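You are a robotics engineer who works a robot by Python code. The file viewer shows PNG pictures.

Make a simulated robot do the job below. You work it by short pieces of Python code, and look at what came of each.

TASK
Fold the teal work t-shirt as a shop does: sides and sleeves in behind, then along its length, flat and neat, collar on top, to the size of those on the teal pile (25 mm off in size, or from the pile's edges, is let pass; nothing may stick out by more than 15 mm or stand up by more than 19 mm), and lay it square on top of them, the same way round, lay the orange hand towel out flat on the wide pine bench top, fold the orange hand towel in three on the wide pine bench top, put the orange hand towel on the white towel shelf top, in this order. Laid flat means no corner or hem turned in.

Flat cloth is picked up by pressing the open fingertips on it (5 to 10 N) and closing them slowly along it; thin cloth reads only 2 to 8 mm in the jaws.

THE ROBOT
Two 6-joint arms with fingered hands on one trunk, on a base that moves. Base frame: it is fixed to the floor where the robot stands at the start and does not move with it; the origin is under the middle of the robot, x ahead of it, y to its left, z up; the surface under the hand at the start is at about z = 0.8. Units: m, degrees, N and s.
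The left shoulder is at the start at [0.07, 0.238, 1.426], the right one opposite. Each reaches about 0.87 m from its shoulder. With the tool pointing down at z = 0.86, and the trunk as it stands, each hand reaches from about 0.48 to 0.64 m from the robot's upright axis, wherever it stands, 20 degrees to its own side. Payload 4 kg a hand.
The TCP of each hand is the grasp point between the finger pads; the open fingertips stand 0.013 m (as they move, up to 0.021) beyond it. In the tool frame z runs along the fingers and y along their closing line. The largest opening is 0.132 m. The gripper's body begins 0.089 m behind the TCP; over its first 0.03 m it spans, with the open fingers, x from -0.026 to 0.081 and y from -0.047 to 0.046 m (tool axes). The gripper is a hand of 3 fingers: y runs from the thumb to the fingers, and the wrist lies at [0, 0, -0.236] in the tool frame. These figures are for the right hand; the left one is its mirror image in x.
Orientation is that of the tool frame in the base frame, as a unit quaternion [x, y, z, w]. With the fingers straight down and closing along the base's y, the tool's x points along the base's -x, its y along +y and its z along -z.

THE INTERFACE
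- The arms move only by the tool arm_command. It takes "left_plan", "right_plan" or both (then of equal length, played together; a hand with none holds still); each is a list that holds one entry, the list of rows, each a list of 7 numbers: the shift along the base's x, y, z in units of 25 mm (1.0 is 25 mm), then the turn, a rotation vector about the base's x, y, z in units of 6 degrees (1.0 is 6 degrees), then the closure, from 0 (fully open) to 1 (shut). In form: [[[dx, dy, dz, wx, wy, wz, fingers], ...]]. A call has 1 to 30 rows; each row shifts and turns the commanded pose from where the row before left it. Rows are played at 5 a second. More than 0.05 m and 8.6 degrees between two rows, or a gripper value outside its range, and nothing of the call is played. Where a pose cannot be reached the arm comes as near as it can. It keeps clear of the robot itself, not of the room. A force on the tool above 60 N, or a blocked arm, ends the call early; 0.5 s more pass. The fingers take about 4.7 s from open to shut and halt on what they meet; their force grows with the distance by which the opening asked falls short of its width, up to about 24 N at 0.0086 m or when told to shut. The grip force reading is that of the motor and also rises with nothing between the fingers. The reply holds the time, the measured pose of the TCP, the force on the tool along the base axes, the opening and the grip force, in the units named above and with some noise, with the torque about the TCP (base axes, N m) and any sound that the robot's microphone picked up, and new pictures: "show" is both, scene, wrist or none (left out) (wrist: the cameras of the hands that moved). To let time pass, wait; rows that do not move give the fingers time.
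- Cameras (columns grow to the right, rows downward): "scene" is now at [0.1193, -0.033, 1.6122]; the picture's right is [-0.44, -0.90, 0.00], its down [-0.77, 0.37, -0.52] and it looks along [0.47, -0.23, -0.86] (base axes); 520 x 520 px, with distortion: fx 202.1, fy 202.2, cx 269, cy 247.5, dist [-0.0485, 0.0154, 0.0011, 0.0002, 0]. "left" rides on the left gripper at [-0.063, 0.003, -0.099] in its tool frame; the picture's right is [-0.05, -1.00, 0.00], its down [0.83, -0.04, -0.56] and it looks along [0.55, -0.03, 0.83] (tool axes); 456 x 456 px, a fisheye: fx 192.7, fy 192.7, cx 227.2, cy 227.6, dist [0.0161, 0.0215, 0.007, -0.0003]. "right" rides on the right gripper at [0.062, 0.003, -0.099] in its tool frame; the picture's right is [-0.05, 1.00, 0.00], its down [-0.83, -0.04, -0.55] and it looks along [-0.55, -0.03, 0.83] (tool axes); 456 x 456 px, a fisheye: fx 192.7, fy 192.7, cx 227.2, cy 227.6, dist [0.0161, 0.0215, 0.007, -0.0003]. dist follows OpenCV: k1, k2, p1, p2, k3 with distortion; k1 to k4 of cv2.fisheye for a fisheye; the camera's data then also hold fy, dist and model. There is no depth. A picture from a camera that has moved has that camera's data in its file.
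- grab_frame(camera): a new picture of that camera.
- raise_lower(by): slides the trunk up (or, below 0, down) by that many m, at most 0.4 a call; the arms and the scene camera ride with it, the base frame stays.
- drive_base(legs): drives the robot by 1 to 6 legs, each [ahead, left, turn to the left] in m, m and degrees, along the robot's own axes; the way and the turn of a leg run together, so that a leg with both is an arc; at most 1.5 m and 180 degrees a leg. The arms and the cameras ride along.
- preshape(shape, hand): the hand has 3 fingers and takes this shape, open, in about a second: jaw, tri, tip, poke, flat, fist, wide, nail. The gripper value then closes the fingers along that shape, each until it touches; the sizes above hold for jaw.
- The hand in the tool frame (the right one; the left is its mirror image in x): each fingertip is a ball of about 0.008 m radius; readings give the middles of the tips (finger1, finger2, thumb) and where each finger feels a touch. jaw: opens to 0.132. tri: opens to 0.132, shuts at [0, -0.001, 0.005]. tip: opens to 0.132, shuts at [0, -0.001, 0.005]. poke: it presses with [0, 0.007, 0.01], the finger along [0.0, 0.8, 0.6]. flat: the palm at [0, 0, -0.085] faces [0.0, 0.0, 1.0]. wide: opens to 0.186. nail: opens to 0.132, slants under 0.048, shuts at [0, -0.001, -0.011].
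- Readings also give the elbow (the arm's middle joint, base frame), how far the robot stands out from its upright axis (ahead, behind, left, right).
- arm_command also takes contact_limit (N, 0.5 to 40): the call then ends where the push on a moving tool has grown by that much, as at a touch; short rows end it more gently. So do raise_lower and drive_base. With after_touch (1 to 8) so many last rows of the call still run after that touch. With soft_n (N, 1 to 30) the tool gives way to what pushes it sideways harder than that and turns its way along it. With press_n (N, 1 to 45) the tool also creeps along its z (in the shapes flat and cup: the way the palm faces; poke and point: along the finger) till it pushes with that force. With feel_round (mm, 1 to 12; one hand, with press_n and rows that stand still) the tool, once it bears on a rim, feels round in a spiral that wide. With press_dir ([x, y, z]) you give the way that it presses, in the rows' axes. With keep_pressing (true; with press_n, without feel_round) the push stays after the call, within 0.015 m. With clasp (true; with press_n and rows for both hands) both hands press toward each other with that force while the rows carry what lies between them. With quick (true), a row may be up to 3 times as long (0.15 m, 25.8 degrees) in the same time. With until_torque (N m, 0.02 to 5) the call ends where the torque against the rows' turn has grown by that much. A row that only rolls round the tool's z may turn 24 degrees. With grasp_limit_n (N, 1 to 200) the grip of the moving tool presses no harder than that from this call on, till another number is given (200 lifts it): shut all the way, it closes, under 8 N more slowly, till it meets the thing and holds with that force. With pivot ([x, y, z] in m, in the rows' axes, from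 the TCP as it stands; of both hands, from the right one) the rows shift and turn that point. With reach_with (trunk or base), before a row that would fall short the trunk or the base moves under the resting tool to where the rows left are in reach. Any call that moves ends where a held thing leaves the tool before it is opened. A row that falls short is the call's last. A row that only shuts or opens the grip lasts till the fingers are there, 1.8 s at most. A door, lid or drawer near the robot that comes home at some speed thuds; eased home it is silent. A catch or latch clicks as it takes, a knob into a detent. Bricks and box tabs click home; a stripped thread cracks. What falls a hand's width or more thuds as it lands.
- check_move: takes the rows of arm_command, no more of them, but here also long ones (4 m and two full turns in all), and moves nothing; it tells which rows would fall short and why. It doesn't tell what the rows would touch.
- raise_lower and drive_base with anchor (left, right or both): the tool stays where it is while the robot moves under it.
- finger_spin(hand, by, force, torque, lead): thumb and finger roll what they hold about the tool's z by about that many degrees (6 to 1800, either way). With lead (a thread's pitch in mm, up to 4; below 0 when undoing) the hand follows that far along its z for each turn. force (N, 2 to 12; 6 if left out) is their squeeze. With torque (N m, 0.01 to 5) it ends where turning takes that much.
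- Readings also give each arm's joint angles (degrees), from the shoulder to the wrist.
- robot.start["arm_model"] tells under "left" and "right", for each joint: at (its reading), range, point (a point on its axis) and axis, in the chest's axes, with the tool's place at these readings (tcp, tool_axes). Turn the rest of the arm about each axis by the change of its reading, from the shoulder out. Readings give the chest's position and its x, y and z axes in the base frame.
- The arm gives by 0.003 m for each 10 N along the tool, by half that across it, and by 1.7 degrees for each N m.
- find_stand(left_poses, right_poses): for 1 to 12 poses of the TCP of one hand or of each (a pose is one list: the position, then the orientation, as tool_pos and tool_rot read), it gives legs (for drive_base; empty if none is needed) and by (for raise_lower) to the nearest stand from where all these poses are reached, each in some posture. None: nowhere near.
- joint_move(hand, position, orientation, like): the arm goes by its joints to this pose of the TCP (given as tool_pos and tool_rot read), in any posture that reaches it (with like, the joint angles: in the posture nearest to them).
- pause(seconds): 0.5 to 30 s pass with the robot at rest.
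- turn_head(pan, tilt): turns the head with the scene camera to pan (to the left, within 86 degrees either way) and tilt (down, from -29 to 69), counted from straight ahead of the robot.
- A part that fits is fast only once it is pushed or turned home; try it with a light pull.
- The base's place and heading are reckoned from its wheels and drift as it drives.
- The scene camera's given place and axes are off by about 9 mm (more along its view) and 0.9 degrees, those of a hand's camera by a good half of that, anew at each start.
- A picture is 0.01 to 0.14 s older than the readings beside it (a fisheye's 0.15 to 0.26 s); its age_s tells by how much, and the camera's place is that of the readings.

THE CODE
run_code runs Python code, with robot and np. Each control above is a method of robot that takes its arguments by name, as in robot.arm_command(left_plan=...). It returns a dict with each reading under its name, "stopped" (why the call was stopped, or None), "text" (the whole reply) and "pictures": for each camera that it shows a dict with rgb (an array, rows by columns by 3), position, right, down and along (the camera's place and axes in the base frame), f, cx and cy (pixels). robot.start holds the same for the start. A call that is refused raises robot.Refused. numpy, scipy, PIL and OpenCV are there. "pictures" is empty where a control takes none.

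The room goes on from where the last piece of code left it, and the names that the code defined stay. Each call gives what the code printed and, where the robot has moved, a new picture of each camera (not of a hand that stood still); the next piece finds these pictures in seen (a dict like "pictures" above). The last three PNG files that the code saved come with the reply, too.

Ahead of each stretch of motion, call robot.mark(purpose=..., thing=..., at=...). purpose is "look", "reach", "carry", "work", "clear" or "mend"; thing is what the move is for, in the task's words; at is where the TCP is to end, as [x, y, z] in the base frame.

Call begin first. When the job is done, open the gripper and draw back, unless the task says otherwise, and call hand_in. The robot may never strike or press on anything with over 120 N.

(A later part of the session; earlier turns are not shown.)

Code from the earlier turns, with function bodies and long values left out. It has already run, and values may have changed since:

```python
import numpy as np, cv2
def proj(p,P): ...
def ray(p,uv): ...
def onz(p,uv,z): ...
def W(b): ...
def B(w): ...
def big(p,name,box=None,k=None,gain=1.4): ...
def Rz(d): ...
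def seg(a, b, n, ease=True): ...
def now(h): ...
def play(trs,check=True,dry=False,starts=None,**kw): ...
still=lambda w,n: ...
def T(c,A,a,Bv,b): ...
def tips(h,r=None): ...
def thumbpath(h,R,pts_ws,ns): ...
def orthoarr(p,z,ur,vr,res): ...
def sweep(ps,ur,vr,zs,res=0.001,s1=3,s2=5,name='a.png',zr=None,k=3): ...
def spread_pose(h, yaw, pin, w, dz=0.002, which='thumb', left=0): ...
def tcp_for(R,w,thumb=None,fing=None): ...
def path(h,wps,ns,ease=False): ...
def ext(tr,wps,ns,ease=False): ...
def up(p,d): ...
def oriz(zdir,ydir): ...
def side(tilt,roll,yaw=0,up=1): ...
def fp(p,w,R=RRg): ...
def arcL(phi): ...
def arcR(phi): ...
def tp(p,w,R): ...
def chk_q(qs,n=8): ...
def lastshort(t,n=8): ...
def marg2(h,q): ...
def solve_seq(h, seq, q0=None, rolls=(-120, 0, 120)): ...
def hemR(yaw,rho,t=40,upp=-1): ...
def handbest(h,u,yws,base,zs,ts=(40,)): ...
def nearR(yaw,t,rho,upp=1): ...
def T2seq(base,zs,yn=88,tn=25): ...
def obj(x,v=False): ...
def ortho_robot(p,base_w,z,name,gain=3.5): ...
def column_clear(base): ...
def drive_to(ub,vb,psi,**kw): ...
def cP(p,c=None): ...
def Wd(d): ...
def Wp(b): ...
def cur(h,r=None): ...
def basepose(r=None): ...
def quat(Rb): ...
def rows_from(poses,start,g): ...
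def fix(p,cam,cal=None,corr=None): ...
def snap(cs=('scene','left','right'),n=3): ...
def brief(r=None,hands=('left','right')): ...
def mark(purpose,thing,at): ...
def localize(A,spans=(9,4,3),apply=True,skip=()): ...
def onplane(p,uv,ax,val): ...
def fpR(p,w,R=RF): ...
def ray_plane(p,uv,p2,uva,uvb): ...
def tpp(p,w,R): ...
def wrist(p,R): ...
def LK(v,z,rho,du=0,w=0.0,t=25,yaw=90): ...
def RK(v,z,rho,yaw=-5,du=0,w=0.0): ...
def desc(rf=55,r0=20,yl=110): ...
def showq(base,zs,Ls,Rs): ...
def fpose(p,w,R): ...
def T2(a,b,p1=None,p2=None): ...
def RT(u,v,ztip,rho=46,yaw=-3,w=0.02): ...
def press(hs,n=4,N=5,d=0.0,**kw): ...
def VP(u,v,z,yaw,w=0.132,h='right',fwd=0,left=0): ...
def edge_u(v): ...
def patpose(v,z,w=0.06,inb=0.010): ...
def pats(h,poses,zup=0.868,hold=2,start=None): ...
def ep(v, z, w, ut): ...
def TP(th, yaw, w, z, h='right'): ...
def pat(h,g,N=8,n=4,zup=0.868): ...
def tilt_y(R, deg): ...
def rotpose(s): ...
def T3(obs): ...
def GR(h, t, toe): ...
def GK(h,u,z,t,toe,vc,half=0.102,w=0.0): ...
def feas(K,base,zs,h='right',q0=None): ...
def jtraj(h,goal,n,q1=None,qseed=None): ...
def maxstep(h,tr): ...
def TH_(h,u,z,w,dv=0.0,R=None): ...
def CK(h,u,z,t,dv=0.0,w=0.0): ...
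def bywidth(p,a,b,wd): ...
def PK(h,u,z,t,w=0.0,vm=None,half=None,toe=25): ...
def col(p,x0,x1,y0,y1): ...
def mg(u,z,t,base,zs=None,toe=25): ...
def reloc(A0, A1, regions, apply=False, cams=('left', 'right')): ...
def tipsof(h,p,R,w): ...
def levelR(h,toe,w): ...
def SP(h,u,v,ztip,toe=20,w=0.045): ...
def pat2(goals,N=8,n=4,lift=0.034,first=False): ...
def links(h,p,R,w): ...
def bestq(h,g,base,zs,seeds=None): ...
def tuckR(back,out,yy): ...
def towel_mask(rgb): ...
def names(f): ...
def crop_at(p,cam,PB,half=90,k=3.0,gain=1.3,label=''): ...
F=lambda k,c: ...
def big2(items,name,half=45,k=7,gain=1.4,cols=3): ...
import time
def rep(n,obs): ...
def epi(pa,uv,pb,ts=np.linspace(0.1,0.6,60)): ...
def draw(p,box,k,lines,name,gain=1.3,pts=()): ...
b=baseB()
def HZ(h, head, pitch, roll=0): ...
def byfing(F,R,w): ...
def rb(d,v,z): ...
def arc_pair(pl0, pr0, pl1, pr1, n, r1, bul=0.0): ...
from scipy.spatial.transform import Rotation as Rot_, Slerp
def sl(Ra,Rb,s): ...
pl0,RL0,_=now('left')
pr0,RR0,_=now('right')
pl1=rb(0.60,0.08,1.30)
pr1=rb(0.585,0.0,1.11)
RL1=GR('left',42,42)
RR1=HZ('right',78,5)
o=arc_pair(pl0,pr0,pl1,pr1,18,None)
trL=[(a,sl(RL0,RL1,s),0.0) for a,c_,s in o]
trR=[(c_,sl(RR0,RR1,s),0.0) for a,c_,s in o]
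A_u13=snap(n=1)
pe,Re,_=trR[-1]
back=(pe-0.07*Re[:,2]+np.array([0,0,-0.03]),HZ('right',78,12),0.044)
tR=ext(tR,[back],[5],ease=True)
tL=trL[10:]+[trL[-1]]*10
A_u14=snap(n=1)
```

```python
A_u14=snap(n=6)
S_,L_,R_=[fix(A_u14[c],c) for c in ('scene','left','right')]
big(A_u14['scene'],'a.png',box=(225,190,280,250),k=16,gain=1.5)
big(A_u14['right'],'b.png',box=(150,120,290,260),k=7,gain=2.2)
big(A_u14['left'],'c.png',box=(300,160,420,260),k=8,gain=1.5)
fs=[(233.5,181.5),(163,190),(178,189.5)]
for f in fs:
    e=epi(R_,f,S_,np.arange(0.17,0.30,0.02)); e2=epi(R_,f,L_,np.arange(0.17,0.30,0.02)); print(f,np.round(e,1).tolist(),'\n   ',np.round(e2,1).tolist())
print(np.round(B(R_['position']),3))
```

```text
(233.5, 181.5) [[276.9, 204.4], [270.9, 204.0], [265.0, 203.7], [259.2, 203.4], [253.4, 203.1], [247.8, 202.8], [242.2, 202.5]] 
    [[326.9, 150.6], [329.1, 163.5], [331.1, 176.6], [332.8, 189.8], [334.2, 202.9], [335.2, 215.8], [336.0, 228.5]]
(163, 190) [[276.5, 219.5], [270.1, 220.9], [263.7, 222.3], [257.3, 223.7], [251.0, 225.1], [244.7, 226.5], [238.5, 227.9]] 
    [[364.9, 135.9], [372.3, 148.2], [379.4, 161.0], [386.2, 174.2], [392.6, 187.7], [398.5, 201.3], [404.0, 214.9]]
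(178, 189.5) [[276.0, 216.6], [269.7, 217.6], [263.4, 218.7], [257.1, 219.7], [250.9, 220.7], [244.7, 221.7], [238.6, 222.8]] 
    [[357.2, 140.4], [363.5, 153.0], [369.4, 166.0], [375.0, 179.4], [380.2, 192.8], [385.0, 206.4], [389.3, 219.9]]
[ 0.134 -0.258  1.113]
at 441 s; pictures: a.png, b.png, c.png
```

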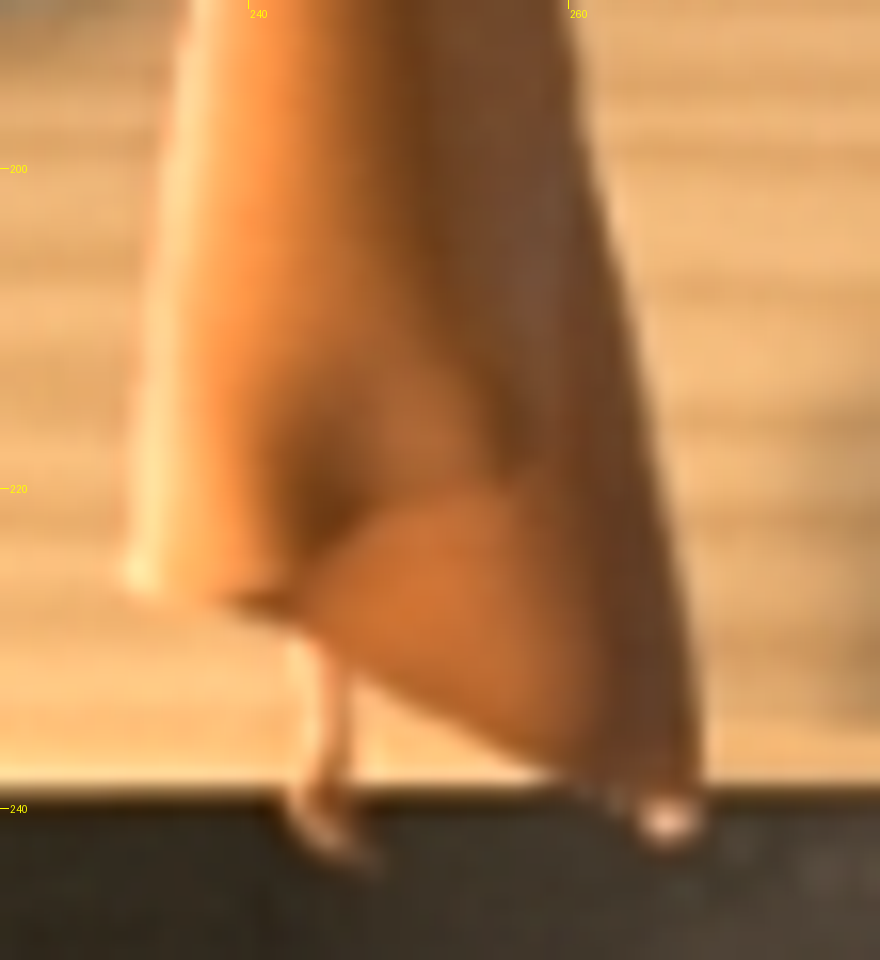

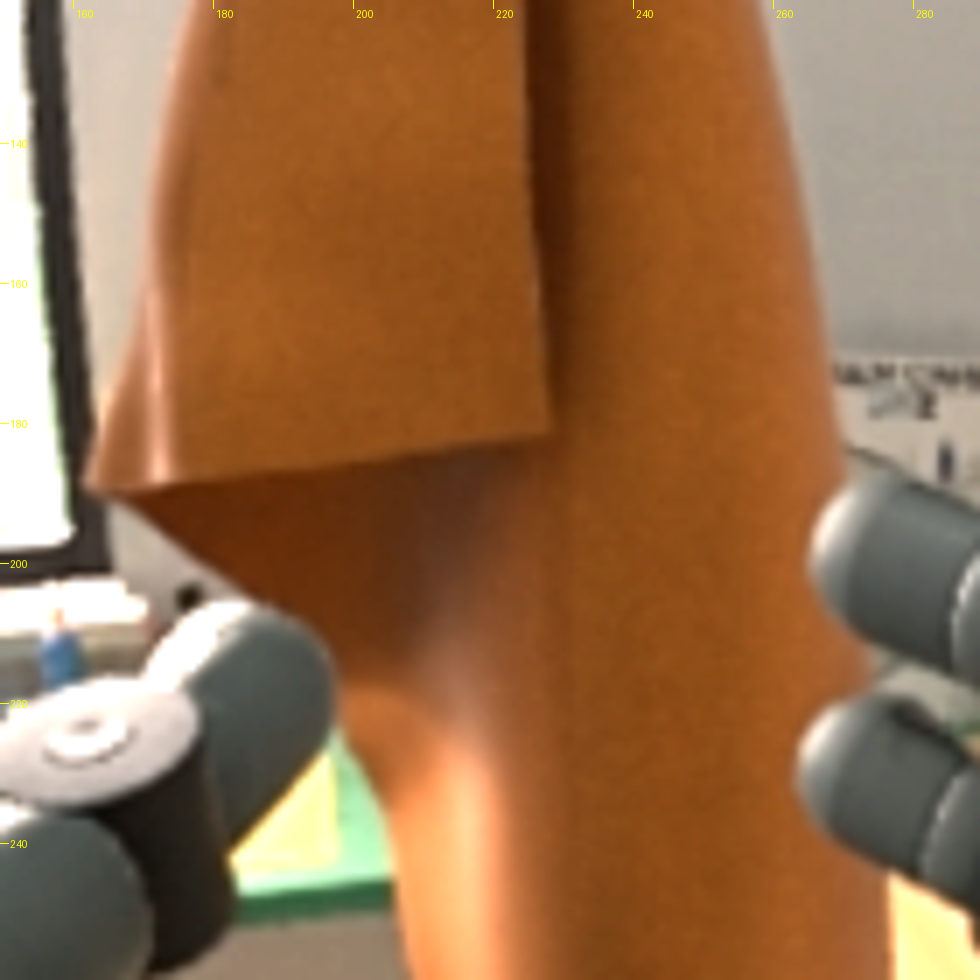

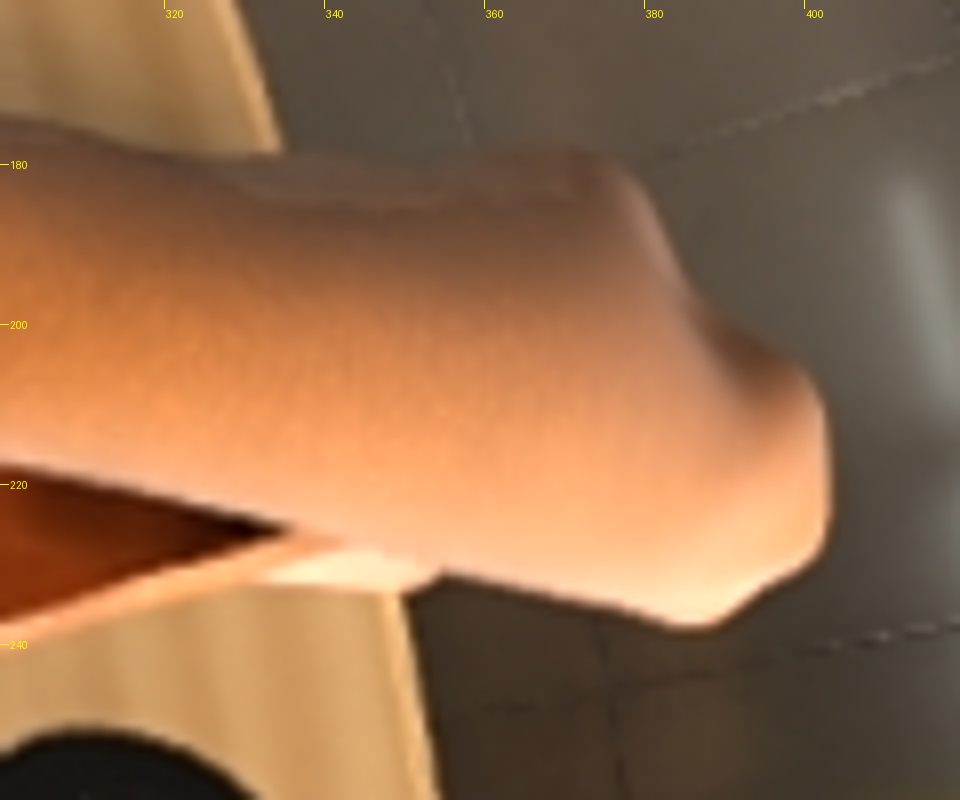

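```python
G=cur('left')[0]
C1=rep('C1',[(R_,(228,181)),(S_,(259.8,205))])
rep('bend',[(R_,(173,188.5)),(S_,(243,226))])
pH,RH,_=now('left'); rel=C1-pH; print(rel,np.round(RH[:,2],2))
for D in (-45,-60,-75):
  for d,vv,z in ((0.60,0.08,1.30),(0.60,0.03,1.30),(0.56,0.03,1.30),(0.60,-0.02,1.30),(0.56,-0.02,1.30),(0.56,-0.02,1.25),(0.52,-0.02,1.27)):
    pl=rb(d,vv,z); Rl=Rz(D)@RH
    c=pl+Rz(D)@rel
    o=[bestq('right',(c+np.array([-0.015,0.015,0.015]),HZ('right',hd,20,18),0.04),b,1.36)[0] for hd in (70,80,90,100,110)]
    print(D,d,vv,z,bestq('left',(pl,Rl,0),b,1.36),o)
```

```text
C1 [ 0.1772 -0.0384  1.0815] [0.6 0.6] dist 0.222
bend [0.1059 0.0134 1.0679] [4.2 4.2] dist 0.246
[-0.0086 -0.0394 -0.2188] [ 0.52 -0.63 -0.58]
-45 0.6 0.08 1.3 (-28, [63.0, 4.0, 0.0, 70.0, 69.0, -115.0, -37.0]) [-15, -4, 7, 14, -34]
-45 0.6 0.03 1.3 (-17, [63.0, -2.0, 0.0, 70.0, 64.0, -115.0, -36.0]) [4, 13, 22, 13, -30]
-45 0.56 0.03 1.3 (-36, [57.0, -2.0, 0.0, 83.0, 67.0, -115.0, -29.0]) [2, 8, 14, 15, 5]
-45 0.6 -0.02 1.3 (1, [63.0, -8.0, 0.0, 69.0, 58.0, -114.0, -36.0]) [25, 31, 21, 10, -26]
-45 0.56 -0.02 1.3 (-28, [57.0, -10.0, 0.0, 82.0, 59.0, -115.0, -29.0]) [25, 29, 23, 12, 2]
-45 0.56 -0.02 1.25 (-18, [51.0, -10.0, 0.0, 84.0, 57.0, -115.0, -34.0]) [25, 29, 19, 8, -23]
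-45 0.52 -0.02 1.27 (-47, [48.0, -11.0, 0.0, 94.0, 59.0, -115.0, -27.0]) [25, 29, 22, 12, 2]
-60 0.6 0.08 1.3 (-68, [73.0, 3.0, 0.0, 48.0, 67.0, -115.0, -55.0]) [-19, -8, 3, 14, -32]
-60 0.6 0.03 1.3 (-48, [73.0, -3.0, 0.0, 49.0, 64.0, -115.0, -53.0]) [0, 9, 18, 14, -27]
-60 0.56 0.03 1.3 (-72, [65.0, -3.0, 0.0, 66.0, 70.0, -115.0, -43.0]) [-3, 4, 10, 16, 6]
-60 0.6 -0.02 1.3 (-25, [74.0, -8.0, 0.0, 46.0, 61.0, -115.0, -53.0]) [21, 27, 22, 11, -24]
-60 0.56 -0.02 1.3 (-55, [65.0, -9.0, 0.0, 65.0, 64.0, -115.0, -43.0]) [20, 25, 24, 13, 3]
-60 0.56 -0.02 1.25 (-48, [59.0, -9.0, 0.0, 67.0, 61.0, -115.0, -48.0]) [21, 25, 20, 9, -19]
-60 0.52 -0.02 1.27 (-74, [55.0, -10.0, 0.0, 80.0, 65.0, -115.0, -38.0]) [20, 25, 23, 13, 3]
-75 0.6 0.08 1.3 (-54, [89.0, 0.0, 0.0, 15.0, 55.0, -115.0, -81.0]) [-23, -12, 0, 11, -31]
-75 0.6 0.03 1.3 (-57, [96.0, -4.0, 0.0, 2.0, 55.0, -115.0, -84.0]) [-4, 5, 14, 15, -27]
-75 0.56 0.03 1.3 (-106, [76.0, -4.0, 0.0, 43.0, 66.0, -115.0, -62.0]) [-8, 0, 6, 13, 7]
-75 0.6 -0.02 1.3 (-26, [85.0, -9.0, 0.0, 24.0, 58.0, -115.0, -71.0]) [17, 23, 23, 12, -24]
-75 0.56 -0.02 1.3 (-80, [77.0, -10.0, 0.0, 40.0, 63.0, -115.0, -62.0]) [15, 21, 24, 14, 3]
-75 0.56 -0.02 1.25 (-73, [71.0, -10.0, 0.0, 43.0, 59.0, -115.0, -65.0]) [17, 21, 21, 10, -18]
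-75 0.52 -0.02 1.27 (-108, [64.0, -11.0, 0.0, 62.0, 66.0, -115.0, -52.0]) [15, 20, 22, 13, 3]
at 441 s; pictures: none, as the robot has not moved
```

```python
D=-42
zt=Rz(D)@RH[:,2]; ax=np.cross(zt,[0,0,1]); ax/=np.linalg.norm(ax)
Rl=Rot_.from_rotvec(ax*np.radians(7)).as_matrix()@Rz(D)@RH
pl=rb(0.595,0.0,1.305); print(np.round(Rl[:,2],2),bestq('left',(pl,Rl,0),b,1.36))
c=pl+Rz(D)@rel; print(c)
rr=18 if HZ('right',92,20,18)[2,1]<0 else -18
RRp=HZ('right',95,20,rr*0.5)
gR=(c-0.07*RRp[:,2]+np.array([-0.004,0,-0.005]),RRp,0.030); print(gR[0],bestq('right',gR,b,1.36))
mark('reach','orange hand towel',c)
trL=path('left',[(pl,Rl,0.0)],[14],ease=True); trR=path('right',[gR],[14],ease=True)
r=play({'left':trL,'right':trR})
time.sleep(2.5)
A_u15=snap(n=1); brief()
big(A_u15['scene'],'a.png',box=(230,170,330,260),k=10,gain=1.5)
big(A_u15['right'],'b.png',box=(100,0,356,300),k=4,gain=2.0)
big(A_u15['left'],'c.png',box=(250,110,430,290),k=5,gain=1.5)
```

```text
[-0.03 -0.88 -0.47] (5, [58.0, -4.0, 0.0, 76.0, 66.0, -110.0, -32.0])
[ 0.1478 -0.1023  1.0862]
[ 0.1495 -0.1678  1.0572] (-16, [50.0, 7.0, 0.0, 7.0, 106.0, -110.0, -20.0])
left rows 14 ik err 0.0002 margin 5 end q [  58.   -4.    0.   76.   66. -110.  -32.]
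right rows 14 ik err 0.0069 margin 6 end q [  46.    7.    0.   15.  108. -109.  -16.]
t 443.9 stopped None base [-0.415 -0.079  0.022] chest z 1.3605
  left B [ 0.1805 -0.0791  1.3052] F [ 0.6  2.3 -1.1] w 0.0045 gf 11.8 q [58.0, -4.2, 0.0, 77.2, 66.6, -110.1, -30.7]
  right B [ 0.1503 -0.1663  1.0587] F [ 0.7 -2.7 -0.8] w 0.0307 gf 0.1 q [44.4, 6.7, 0.0, 18.0, 108.2, -108.1, -15.0]
at 447 s; pictures: scene, right, left, a.png, b.png, c.png
```

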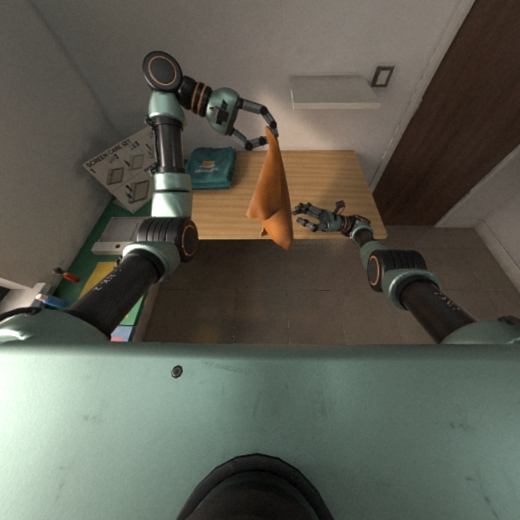

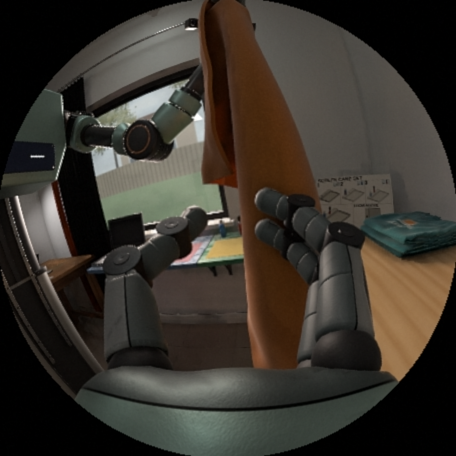

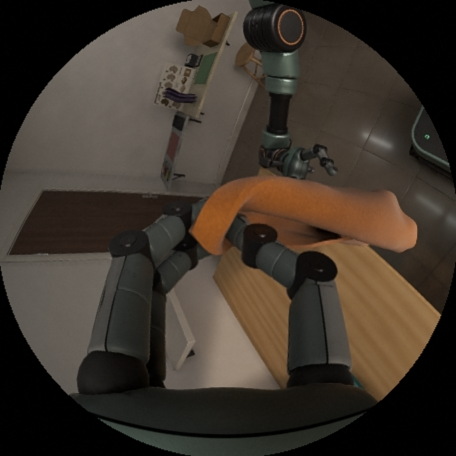

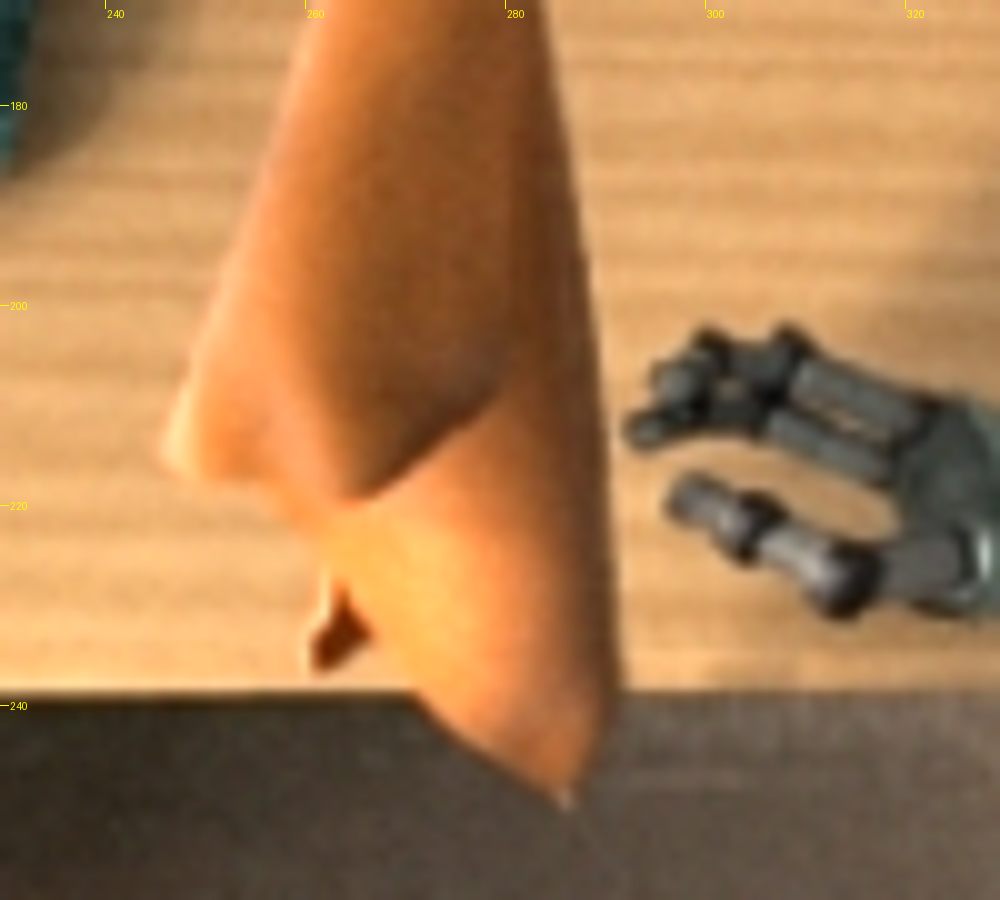

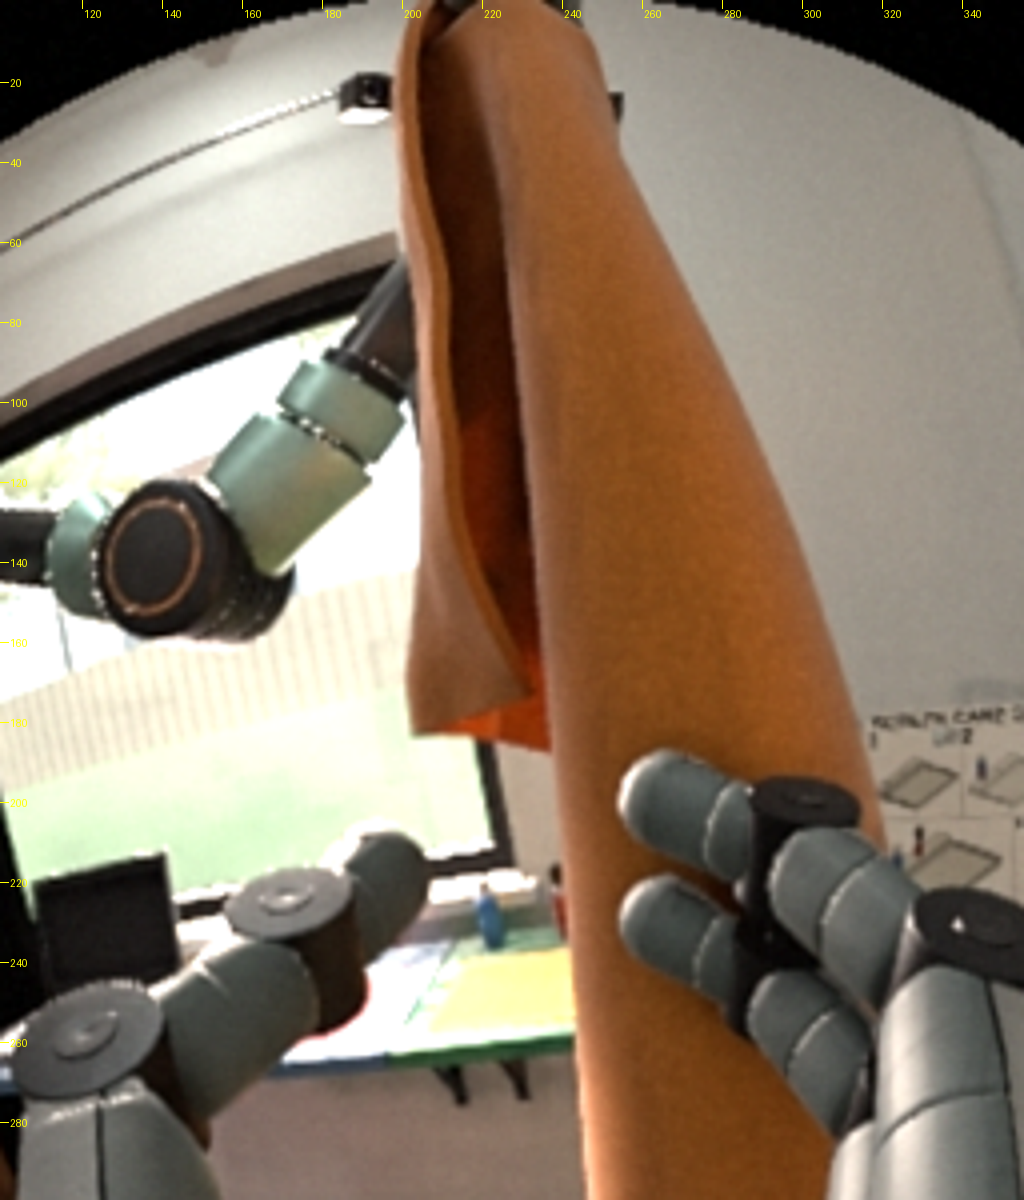

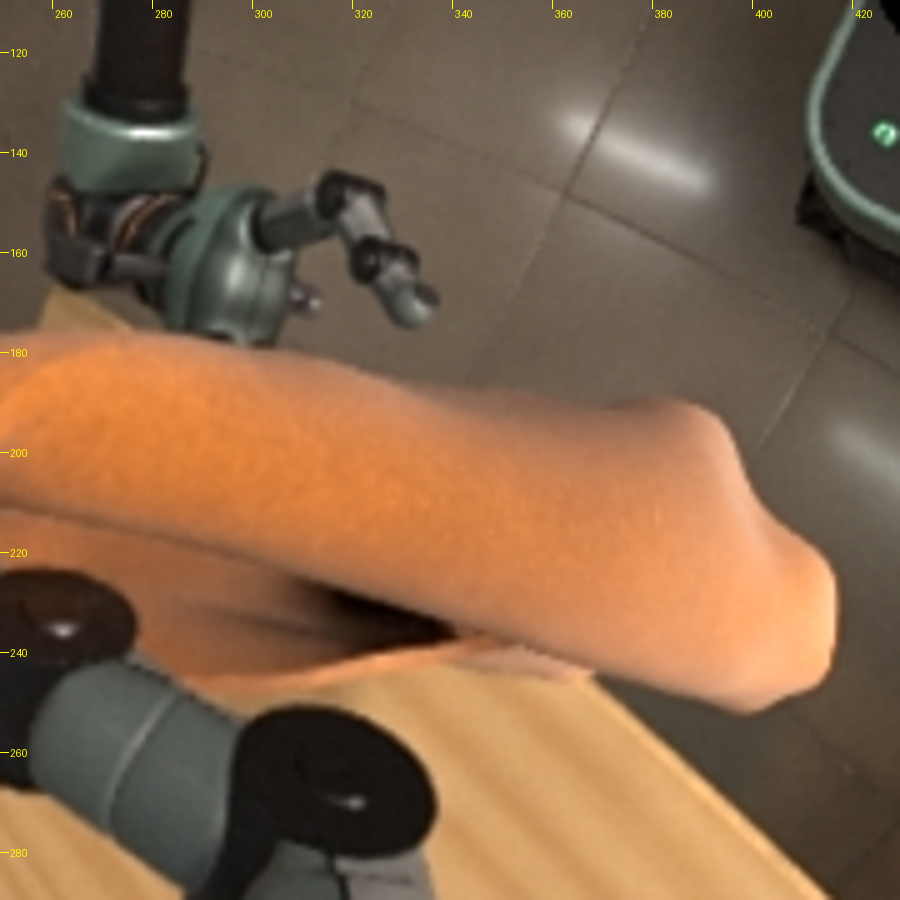

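```python
for i in range(3):
    time.sleep(2.9); A_u16=snap(n=1)
    m=towel_mask(np.asarray(A_u16['right']['rgb'])); row=np.where(m[170,150:330])[0]; print(i,row.min()+150 if len(row) else None)
A_u16=snap(n=4)
S_,L_,R_=[fix(A_u16[c],c) for c in ('scene','left','right')]
big(A_u16['scene'],'a.png',box=(240,175,310,250),k=13,gain=1.7)
big(A_u16['right'],'b.png',box=(170,80,290,210),k=8,gain=2.0)
print(np.round(B(R_['position']),3))
for T_ in tips('right'): print(np.round(T_,3),np.round(proj(S_,W(T_)),1),np.round(proj(R_,W(T_)),1))
```

```text
0 204
1 204
2 204
[ 0.169 -0.282  1.082]
[ 0.174 -0.163  1.069] [297.9 208. ] [265.8 194.6]
[ 0.17  -0.155  1.046] [294.8 213.7] [263.9 228. ]
[ 0.126 -0.166  1.063] [299.6 220.3] [192.2 215.7]
at 447 s; pictures: a.png, b.png
```

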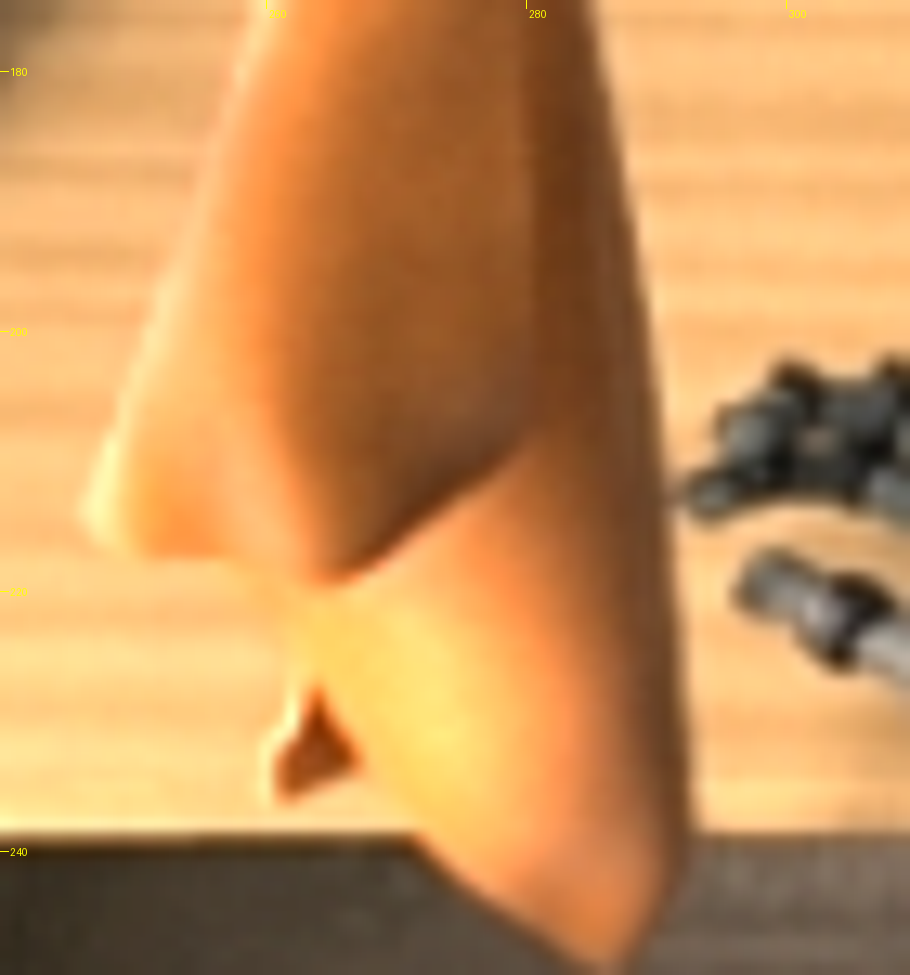

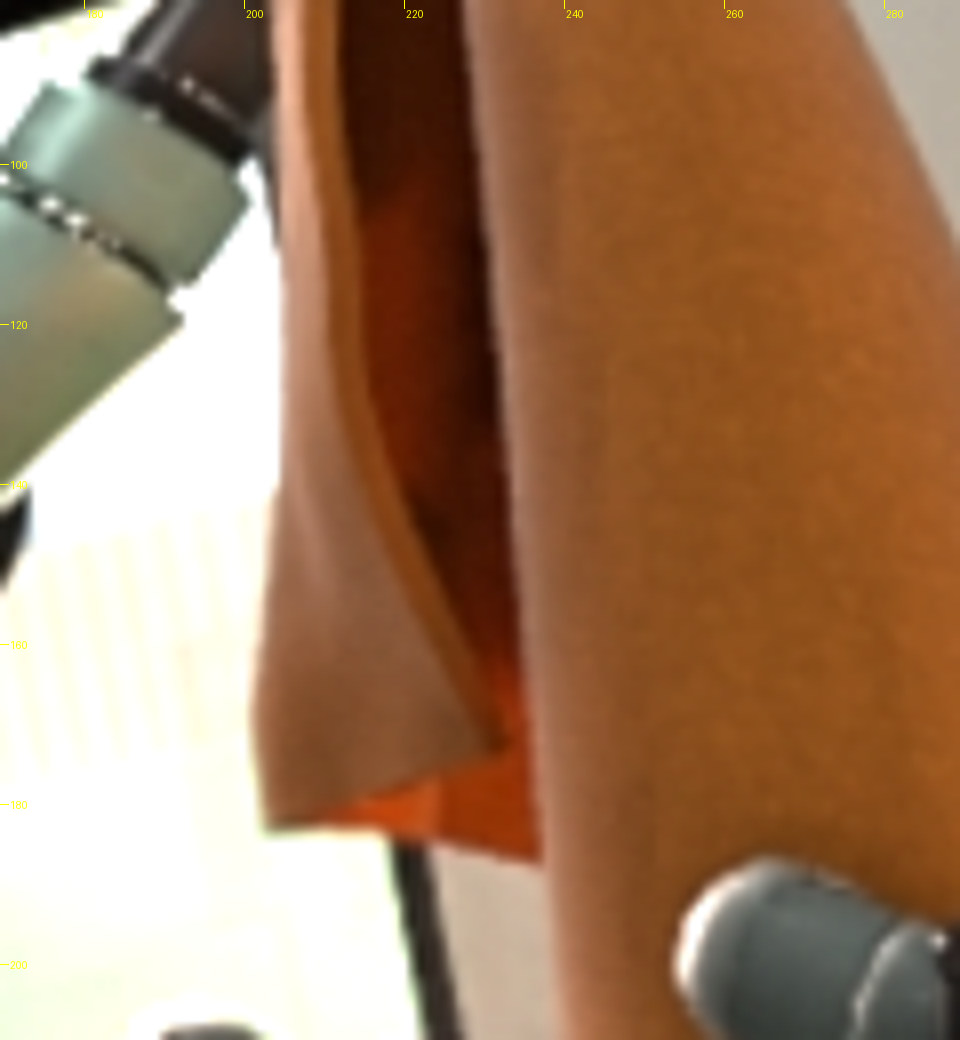

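```python
G=cur('left')[0]
C1=rep('C1',[(R_,(231.5,172.5)),(S_,(280,208.3))])
Bd=rep('bend',[(R_,(203,183)),(S_,(264.5,219.5))])
def onv(p,uv,v):
    o=B(np.array(p['position'])); d=B(np.array(ray(p,uv)).ravel()); return o+d*(v-o[1])/d[1]
for uv in [(222,152),(216,136),(212.5,120),(210,90)]: 
    X=onv(R_,uv,C1[1]); print('hem',np.round(X,4),np.round(proj(S_,W(X)),1))
for uv in [(238,195),(236,172),(234,150),(231.5,120),(228,90)]:
    print('flute sil',[np.round(onv(R_,uv,v),3).tolist() for v in (-0.11,-0.095,-0.08)])
for uv in [(320,195),(316,172),(311,150)]:
    print('flute far sil',[np.round(onv(R_,uv,v),3).tolist() for v in (-0.13,-0.11)])
for uv in [(290.3,205),(291.3,215),(292,228)]:
    print('scene right sil',[np.round(B(onz(S_,uv,z))[0],3).tolist() for z in (1.09,1.06,1.03,1.0)])
```

```text
C1 [ 0.1511 -0.1035  1.0893] [2.2 2.2] dist 0.219
bend [ 0.1099 -0.0557  1.0848] [1.9 1.9] dist 0.233
hem [ 0.1444 -0.1035  1.1083] [280.3 206.3]
hem [ 0.1417 -0.1035  1.1245] [280.4 203.1]
hem [ 0.1413 -0.1035  1.1407] [280.6 199.2]
hem [ 0.1444 -0.1035  1.1721] [280.9 190.1]
flute sil [[0.152, -0.11, 1.067], [0.151, -0.095, 1.065], [0.15, -0.08, 1.064]]
flute sil [[0.154, -0.11, 1.087], [0.153, -0.095, 1.088], [0.152, -0.08, 1.088]]
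flute sil [[0.156, -0.11, 1.107], [0.155, -0.095, 1.109], [0.154, -0.08, 1.111]]
flute sil [[0.159, -0.11, 1.135], [0.158, -0.095, 1.139], [0.157, -0.08, 1.144]]
flute sil [[0.161, -0.11, 1.164], [0.161, -0.095, 1.172], [0.16, -0.08, 1.179]]
flute far sil [[0.22, -0.13, 1.059], [0.227, -0.11, 1.056]]
flute far sil [[0.219, -0.13, 1.078], [0.225, -0.11, 1.077]]
flute far sil [[0.217, -0.13, 1.095], [0.224, -0.11, 1.097]]
scene right sil [[0.167, -0.137, 1.09], [0.197, -0.14, 1.06], [0.226, -0.144, 1.03], [0.255, -0.147, 1.0]]
scene right sil [[0.125, -0.137, 1.09], [0.152, -0.141, 1.06], [0.179, -0.145, 1.03], [0.205, -0.148, 1.0]]
scene right sil [[0.075, -0.137, 1.09], [0.098, -0.14, 1.06], [0.122, -0.144, 1.03], [0.145, -0.148, 1.0]]
at 447 s; pictures: none, as the robot has not moved
```

```python
RR2=HZ('right',70,24,0)
def byup(U,R,w): return (np.array(U)-R@np.array([0.012,w/2+0.008,0.005]),R,w)
gA=byup([0.143,-0.14,1.070],HZ('right',82,22,rr*0.25),0.042); gB=byup([0.137,-0.088,1.070],RR2,0.05); gC=byup([0.172,-0.085,1.070],RR2,0.05)
for g in (gA,gB,gC): print(np.round(tipsof('right',*g),3).tolist(),bestq('right',g,b,1.36))
r=play({'right':path('right',[gA,gB,gC],[4,4,5])})
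time.sleep(2.0)
A_u17=snap(n=2); brief()
S_,L_,R_=[fix(A_u17[c],c) for c in ('scene','left','right')]
big(A_u17['scene'],'a.png',box=(240,175,310,250),k=13,gain=1.7)
big(A_u17['right'],'b.png',box=(130,90,310,270),k=6,gain=2.0)
for T_ in tips('right'): print(np.round(T_,3),np.round(proj(S_,W(T_)),1),np.round(proj(R_,W(T_)),1))
```

```text
[[0.143, -0.14, 1.07], [0.142, -0.13, 1.048], [0.084, -0.13, 1.063]] (26, [18.0, 4.0, 0.0, 60.0, 117.0, -89.0, -9.0])
[[0.137, -0.088, 1.07], [0.14, -0.078, 1.048], [0.076, -0.061, 1.059]] (12, [8.0, -5.0, 0.0, 71.0, 114.0, -75.0, -19.0])
[[0.172, -0.085, 1.07], [0.175, -0.075, 1.048], [0.111, -0.058, 1.059]] (12, [15.0, -5.0, 0.0, 62.0, 115.0, -76.0, -21.0])
right rows 13 ik err 0.0002 margin 12 end q [ 15.  -5.   0.  62. 115. -76. -22.]
t 450.3 stopped None base [-0.415 -0.079  0.022] chest z 1.3605
  left B [ 0.1807 -0.0786  1.305 ] F [ 0.6  2.1 -0.9] w 0.0045 gf 12.3 q [58.0, -4.2, 0.0, 77.1, 66.6, -110.0, -30.8]
  right B [ 0.1394 -0.0728  1.0585] F [ 0.7 -2.3 -0.4] w 0.0499 gf 0.0 q [14.1, -4.6, 0.0, 64.1, 114.2, -75.4, -20.4]
[ 0.17  -0.084  1.071] [273.9 208.5] [282.4 195.4]
[ 0.174 -0.075  1.05 ] [271.3 212.1] [279.6 226.7]
[ 0.109 -0.058  1.06 ] [265.9 225.4] [178.6 215.9]
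at 454 s; pictures: scene, right, a.png, b.png
```

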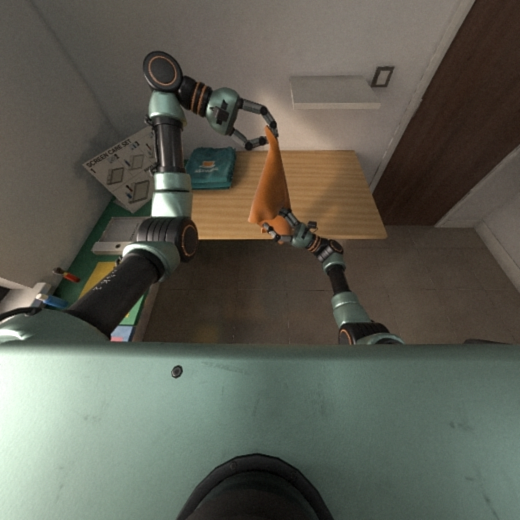

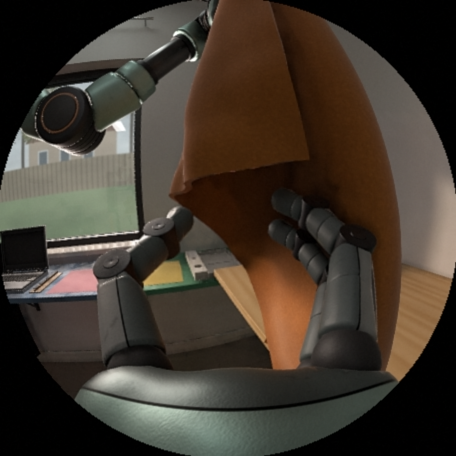

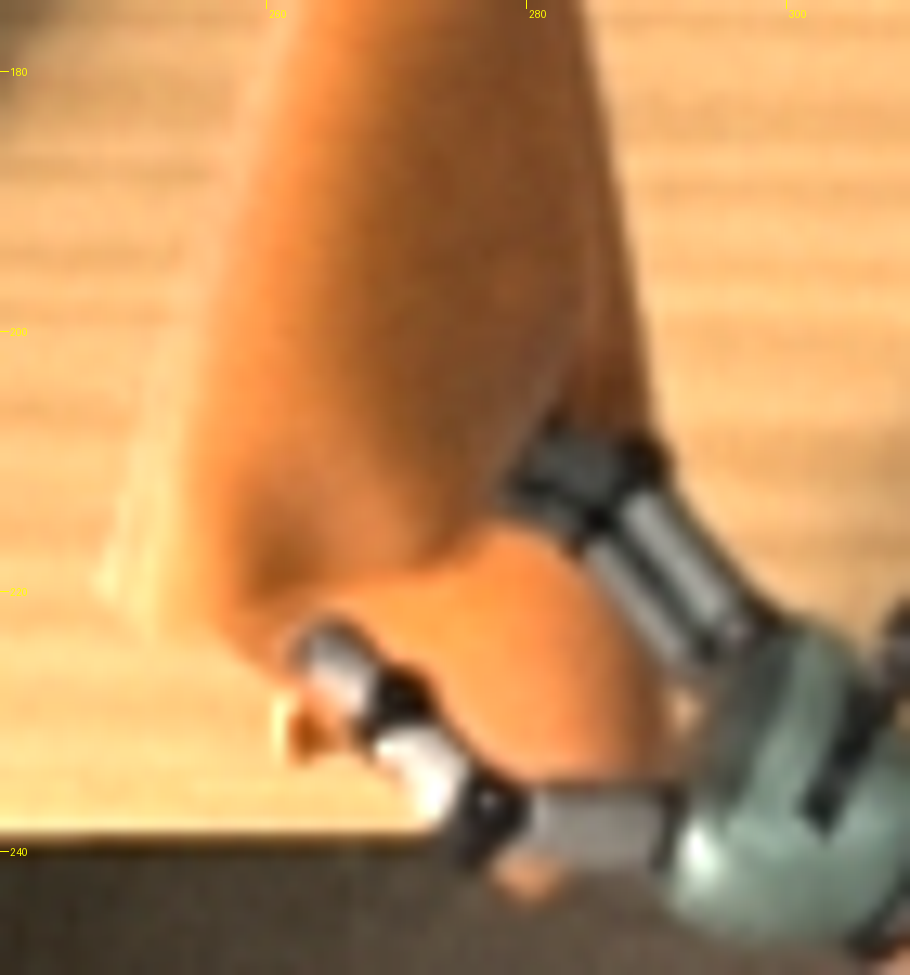

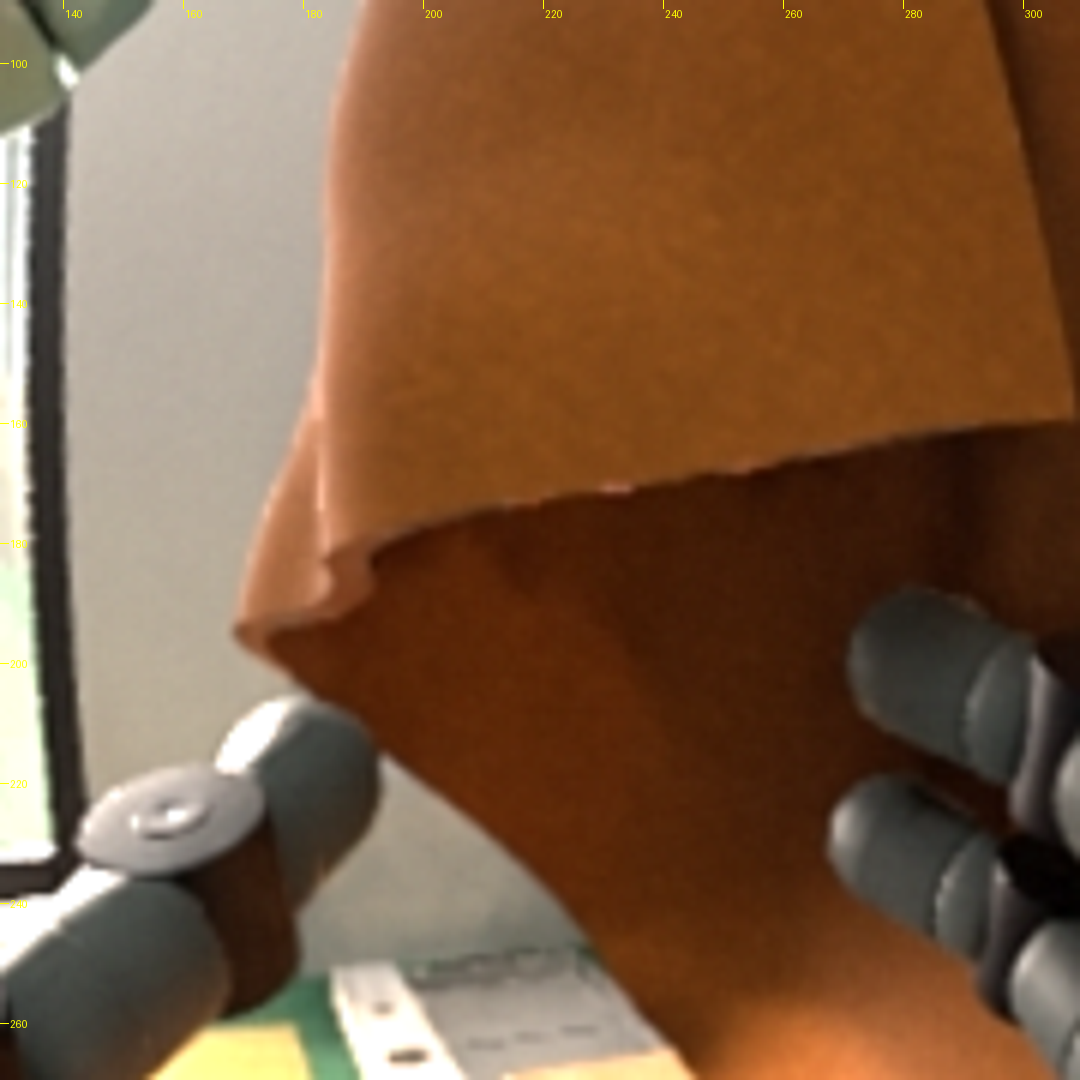

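```python
A_u17=snap(n=6)
S_,L_,R_=[fix(A_u17[c],c) for c in ('scene','left','right')]
fs=[(308,159),(282,162),(250,168),(220,173),(186,181)]
draw(S_,(255,180,305,235),18,[epi(R_,f,S_,np.linspace(0.05,0.2,30)) for f in fs],'a.png',gain=2.2)
for f in fs:
    ts=np.arange(0.08,0.16,0.01); r_=np.array(ray(R_,f)).ravel(); P=np.array(R_['position'])+ts[:,None]*r_
    print(f); print(np.round(np.c_[B(P),proj(S_,P)],3)[1:7])
Lp,Lr=links('right',*now('right')); print(np.round(np.c_[Lp,Lr],3)[:12])
```

```text
(308, 159)
[[  0.16   -0.119   1.088 285.085 207.026]
 [  0.167  -0.112   1.09  282.76  205.133]
 [  0.174  -0.105   1.091 280.452 203.255]
 [  0.181  -0.098   1.093 278.161 201.392]
 [  0.187  -0.09    1.095 275.887 199.544]
 [  0.194  -0.083   1.096 273.629 197.71 ]]
(282, 162)
[[  0.151  -0.112   1.087 282.776 209.389]
 [  0.157  -0.104   1.088 280.186 207.737]
 [  0.163  -0.096   1.09  277.611 206.096]
 [  0.168  -0.088   1.091 275.052 204.466]
 [  0.174  -0.08    1.093 272.509 202.848]
 [  0.18   -0.071   1.095 269.982 201.24 ]]
(250, 168)
[[  0.139  -0.104   1.084 280.398 212.878]
 [  0.143  -0.095   1.086 277.527 211.591]
 [  0.147  -0.086   1.087 274.669 210.311]
 [  0.152  -0.077   1.088 271.824 209.037]
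 [  0.156  -0.068   1.09  268.992 207.771]
 [  0.16   -0.059   1.091 266.173 206.511]]
(220, 173)
[[  0.126  -0.099   1.083 278.799 216.382]
 [  0.129  -0.089   1.084 275.725 215.468]
 [  0.132  -0.08    1.085 272.659 214.556]
 [  0.135  -0.07    1.086 269.601 213.648]
 [  0.138  -0.061   1.087 266.552 212.743]
 [  0.14   -0.051   1.088 263.511 211.841]]
(186, 181)
[[  0.111  -0.095   1.08  277.746 220.824]
 [  0.112  -0.086   1.08  274.522 220.392]
 [  0.113  -0.076   1.081 271.3   219.961]
 [  0.114  -0.066   1.082 268.08  219.531]
 [  0.115  -0.056   1.083 264.863 219.101]
 [  0.116  -0.046   1.083 261.647 218.673]]
[[ 0.109 -0.058  1.06   0.008]
 [ 0.091 -0.07   1.052  0.012]
 [ 0.072 -0.088  1.042  0.012]
 [ 0.077 -0.143  1.02   0.014]
 [ 0.17  -0.084  1.072  0.008]
 [ 0.178 -0.104  1.064  0.012]
 [ 0.175 -0.13   1.053  0.012]
 [ 0.138 -0.165  1.033  0.014]
 [ 0.174 -0.075  1.05   0.008]
 [ 0.181 -0.095  1.042  0.012]
 [ 0.179 -0.121  1.031  0.012]
 [ 0.141 -0.156  1.011  0.014]]
at 454 s; pictures: a.png
```

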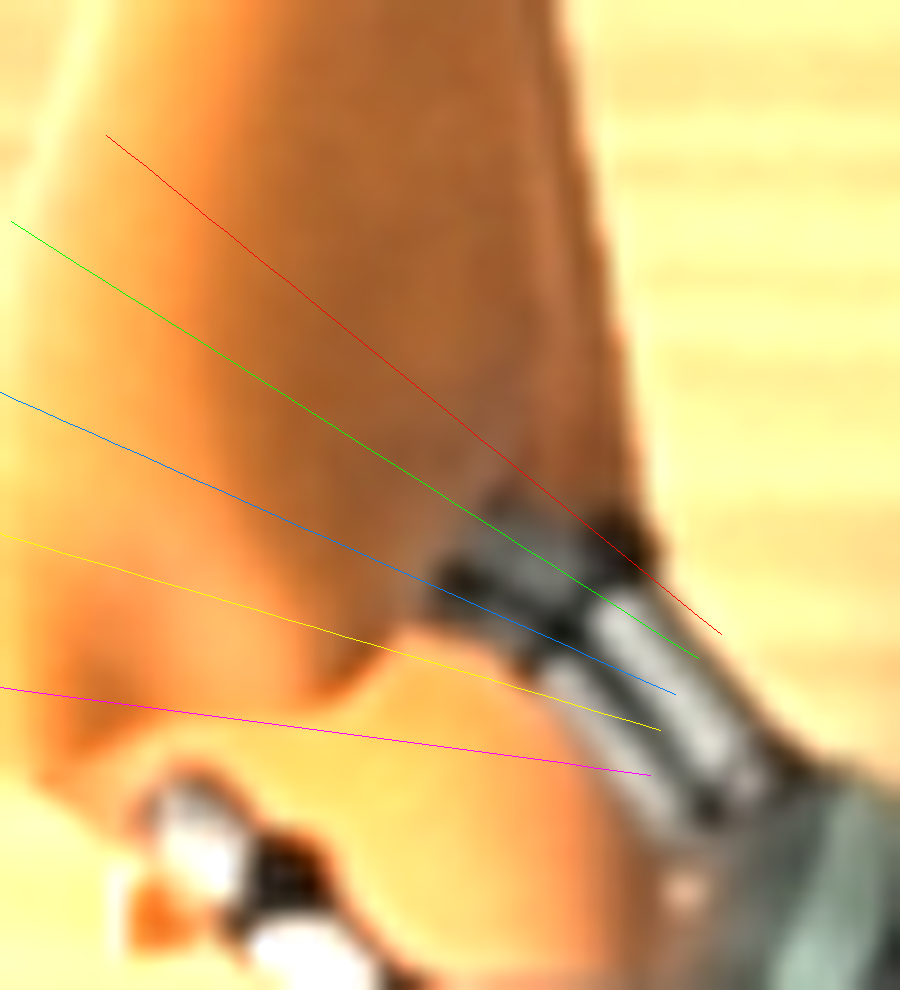

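```python
gD=byup([0.174,-0.085,1.117],RR2,0.05); RR3=HZ('right',88,22,0); gE=byup([0.156,-0.097,1.119],RR3,0.040)
for g in (gD,gE): print(np.round(tipsof('right',*g),3).tolist(),bestq('right',g,b,1.36))
r=play({'right':path('right',[gD,gE],[5,5])})
time.sleep(1.0)
A_u18=snap(n=2); brief()
S_,L_,R_=[fix(A_u18[c],c) for c in ('scene','left','right')]
big(A_u18['scene'],'a.png',box=(245,175,315,240),k=13,gain=1.9)
big(A_u18['right'],'b.png',box=(140,110,320,290),k=6,gain=2.0)
for T_ in tips('right'): print(np.round(T_,3),np.round(proj(S_,W(T_)),1),np.round(proj(R_,W(T_)),1))
```

```text
[[0.174, -0.085, 1.117], [0.177, -0.075, 1.095], [0.113, -0.058, 1.106]] (10, [13.0, -5.0, 0.0, 73.0, 112.0, -72.0, -12.0])
[[0.156, -0.097, 1.119], [0.156, -0.088, 1.097], [0.099, -0.091, 1.108]] (25, [24.0, -0.0, 0.0, 61.0, 112.0, -90.0, -6.0])
right rows 10 ik err 0.0001 margin 18 end q [ 24.  -0.   0.  61. 112. -90.  -6.]
t 456.8 stopped None base [-0.415 -0.079  0.022] chest z 1.3605
  left B [ 0.1806 -0.0788  1.3051] F [ 0.6  2.2 -1. ] w 0.0045 gf 12.3 q [58.0, -4.2, 0.0, 77.2, 66.6, -110.1, -30.7]
  right B [ 0.1281 -0.0963  1.1063] F [ 0.9 -2.7 -0.6] w 0.0374 gf 0.1 q [22.9, -0.1, 0.0, 61.9, 112.3, -90.1, -6.2]
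[ 0.155 -0.098  1.119] [278.5 201. ] [273.6 195.3]
[ 0.156 -0.088  1.097] [275.3 206.1] [271. 228.]
[ 0.1   -0.092  1.108] [276.9 217.6] [185.2 216.1]
at 461 s; pictures: scene, right, a.png, b.png
```

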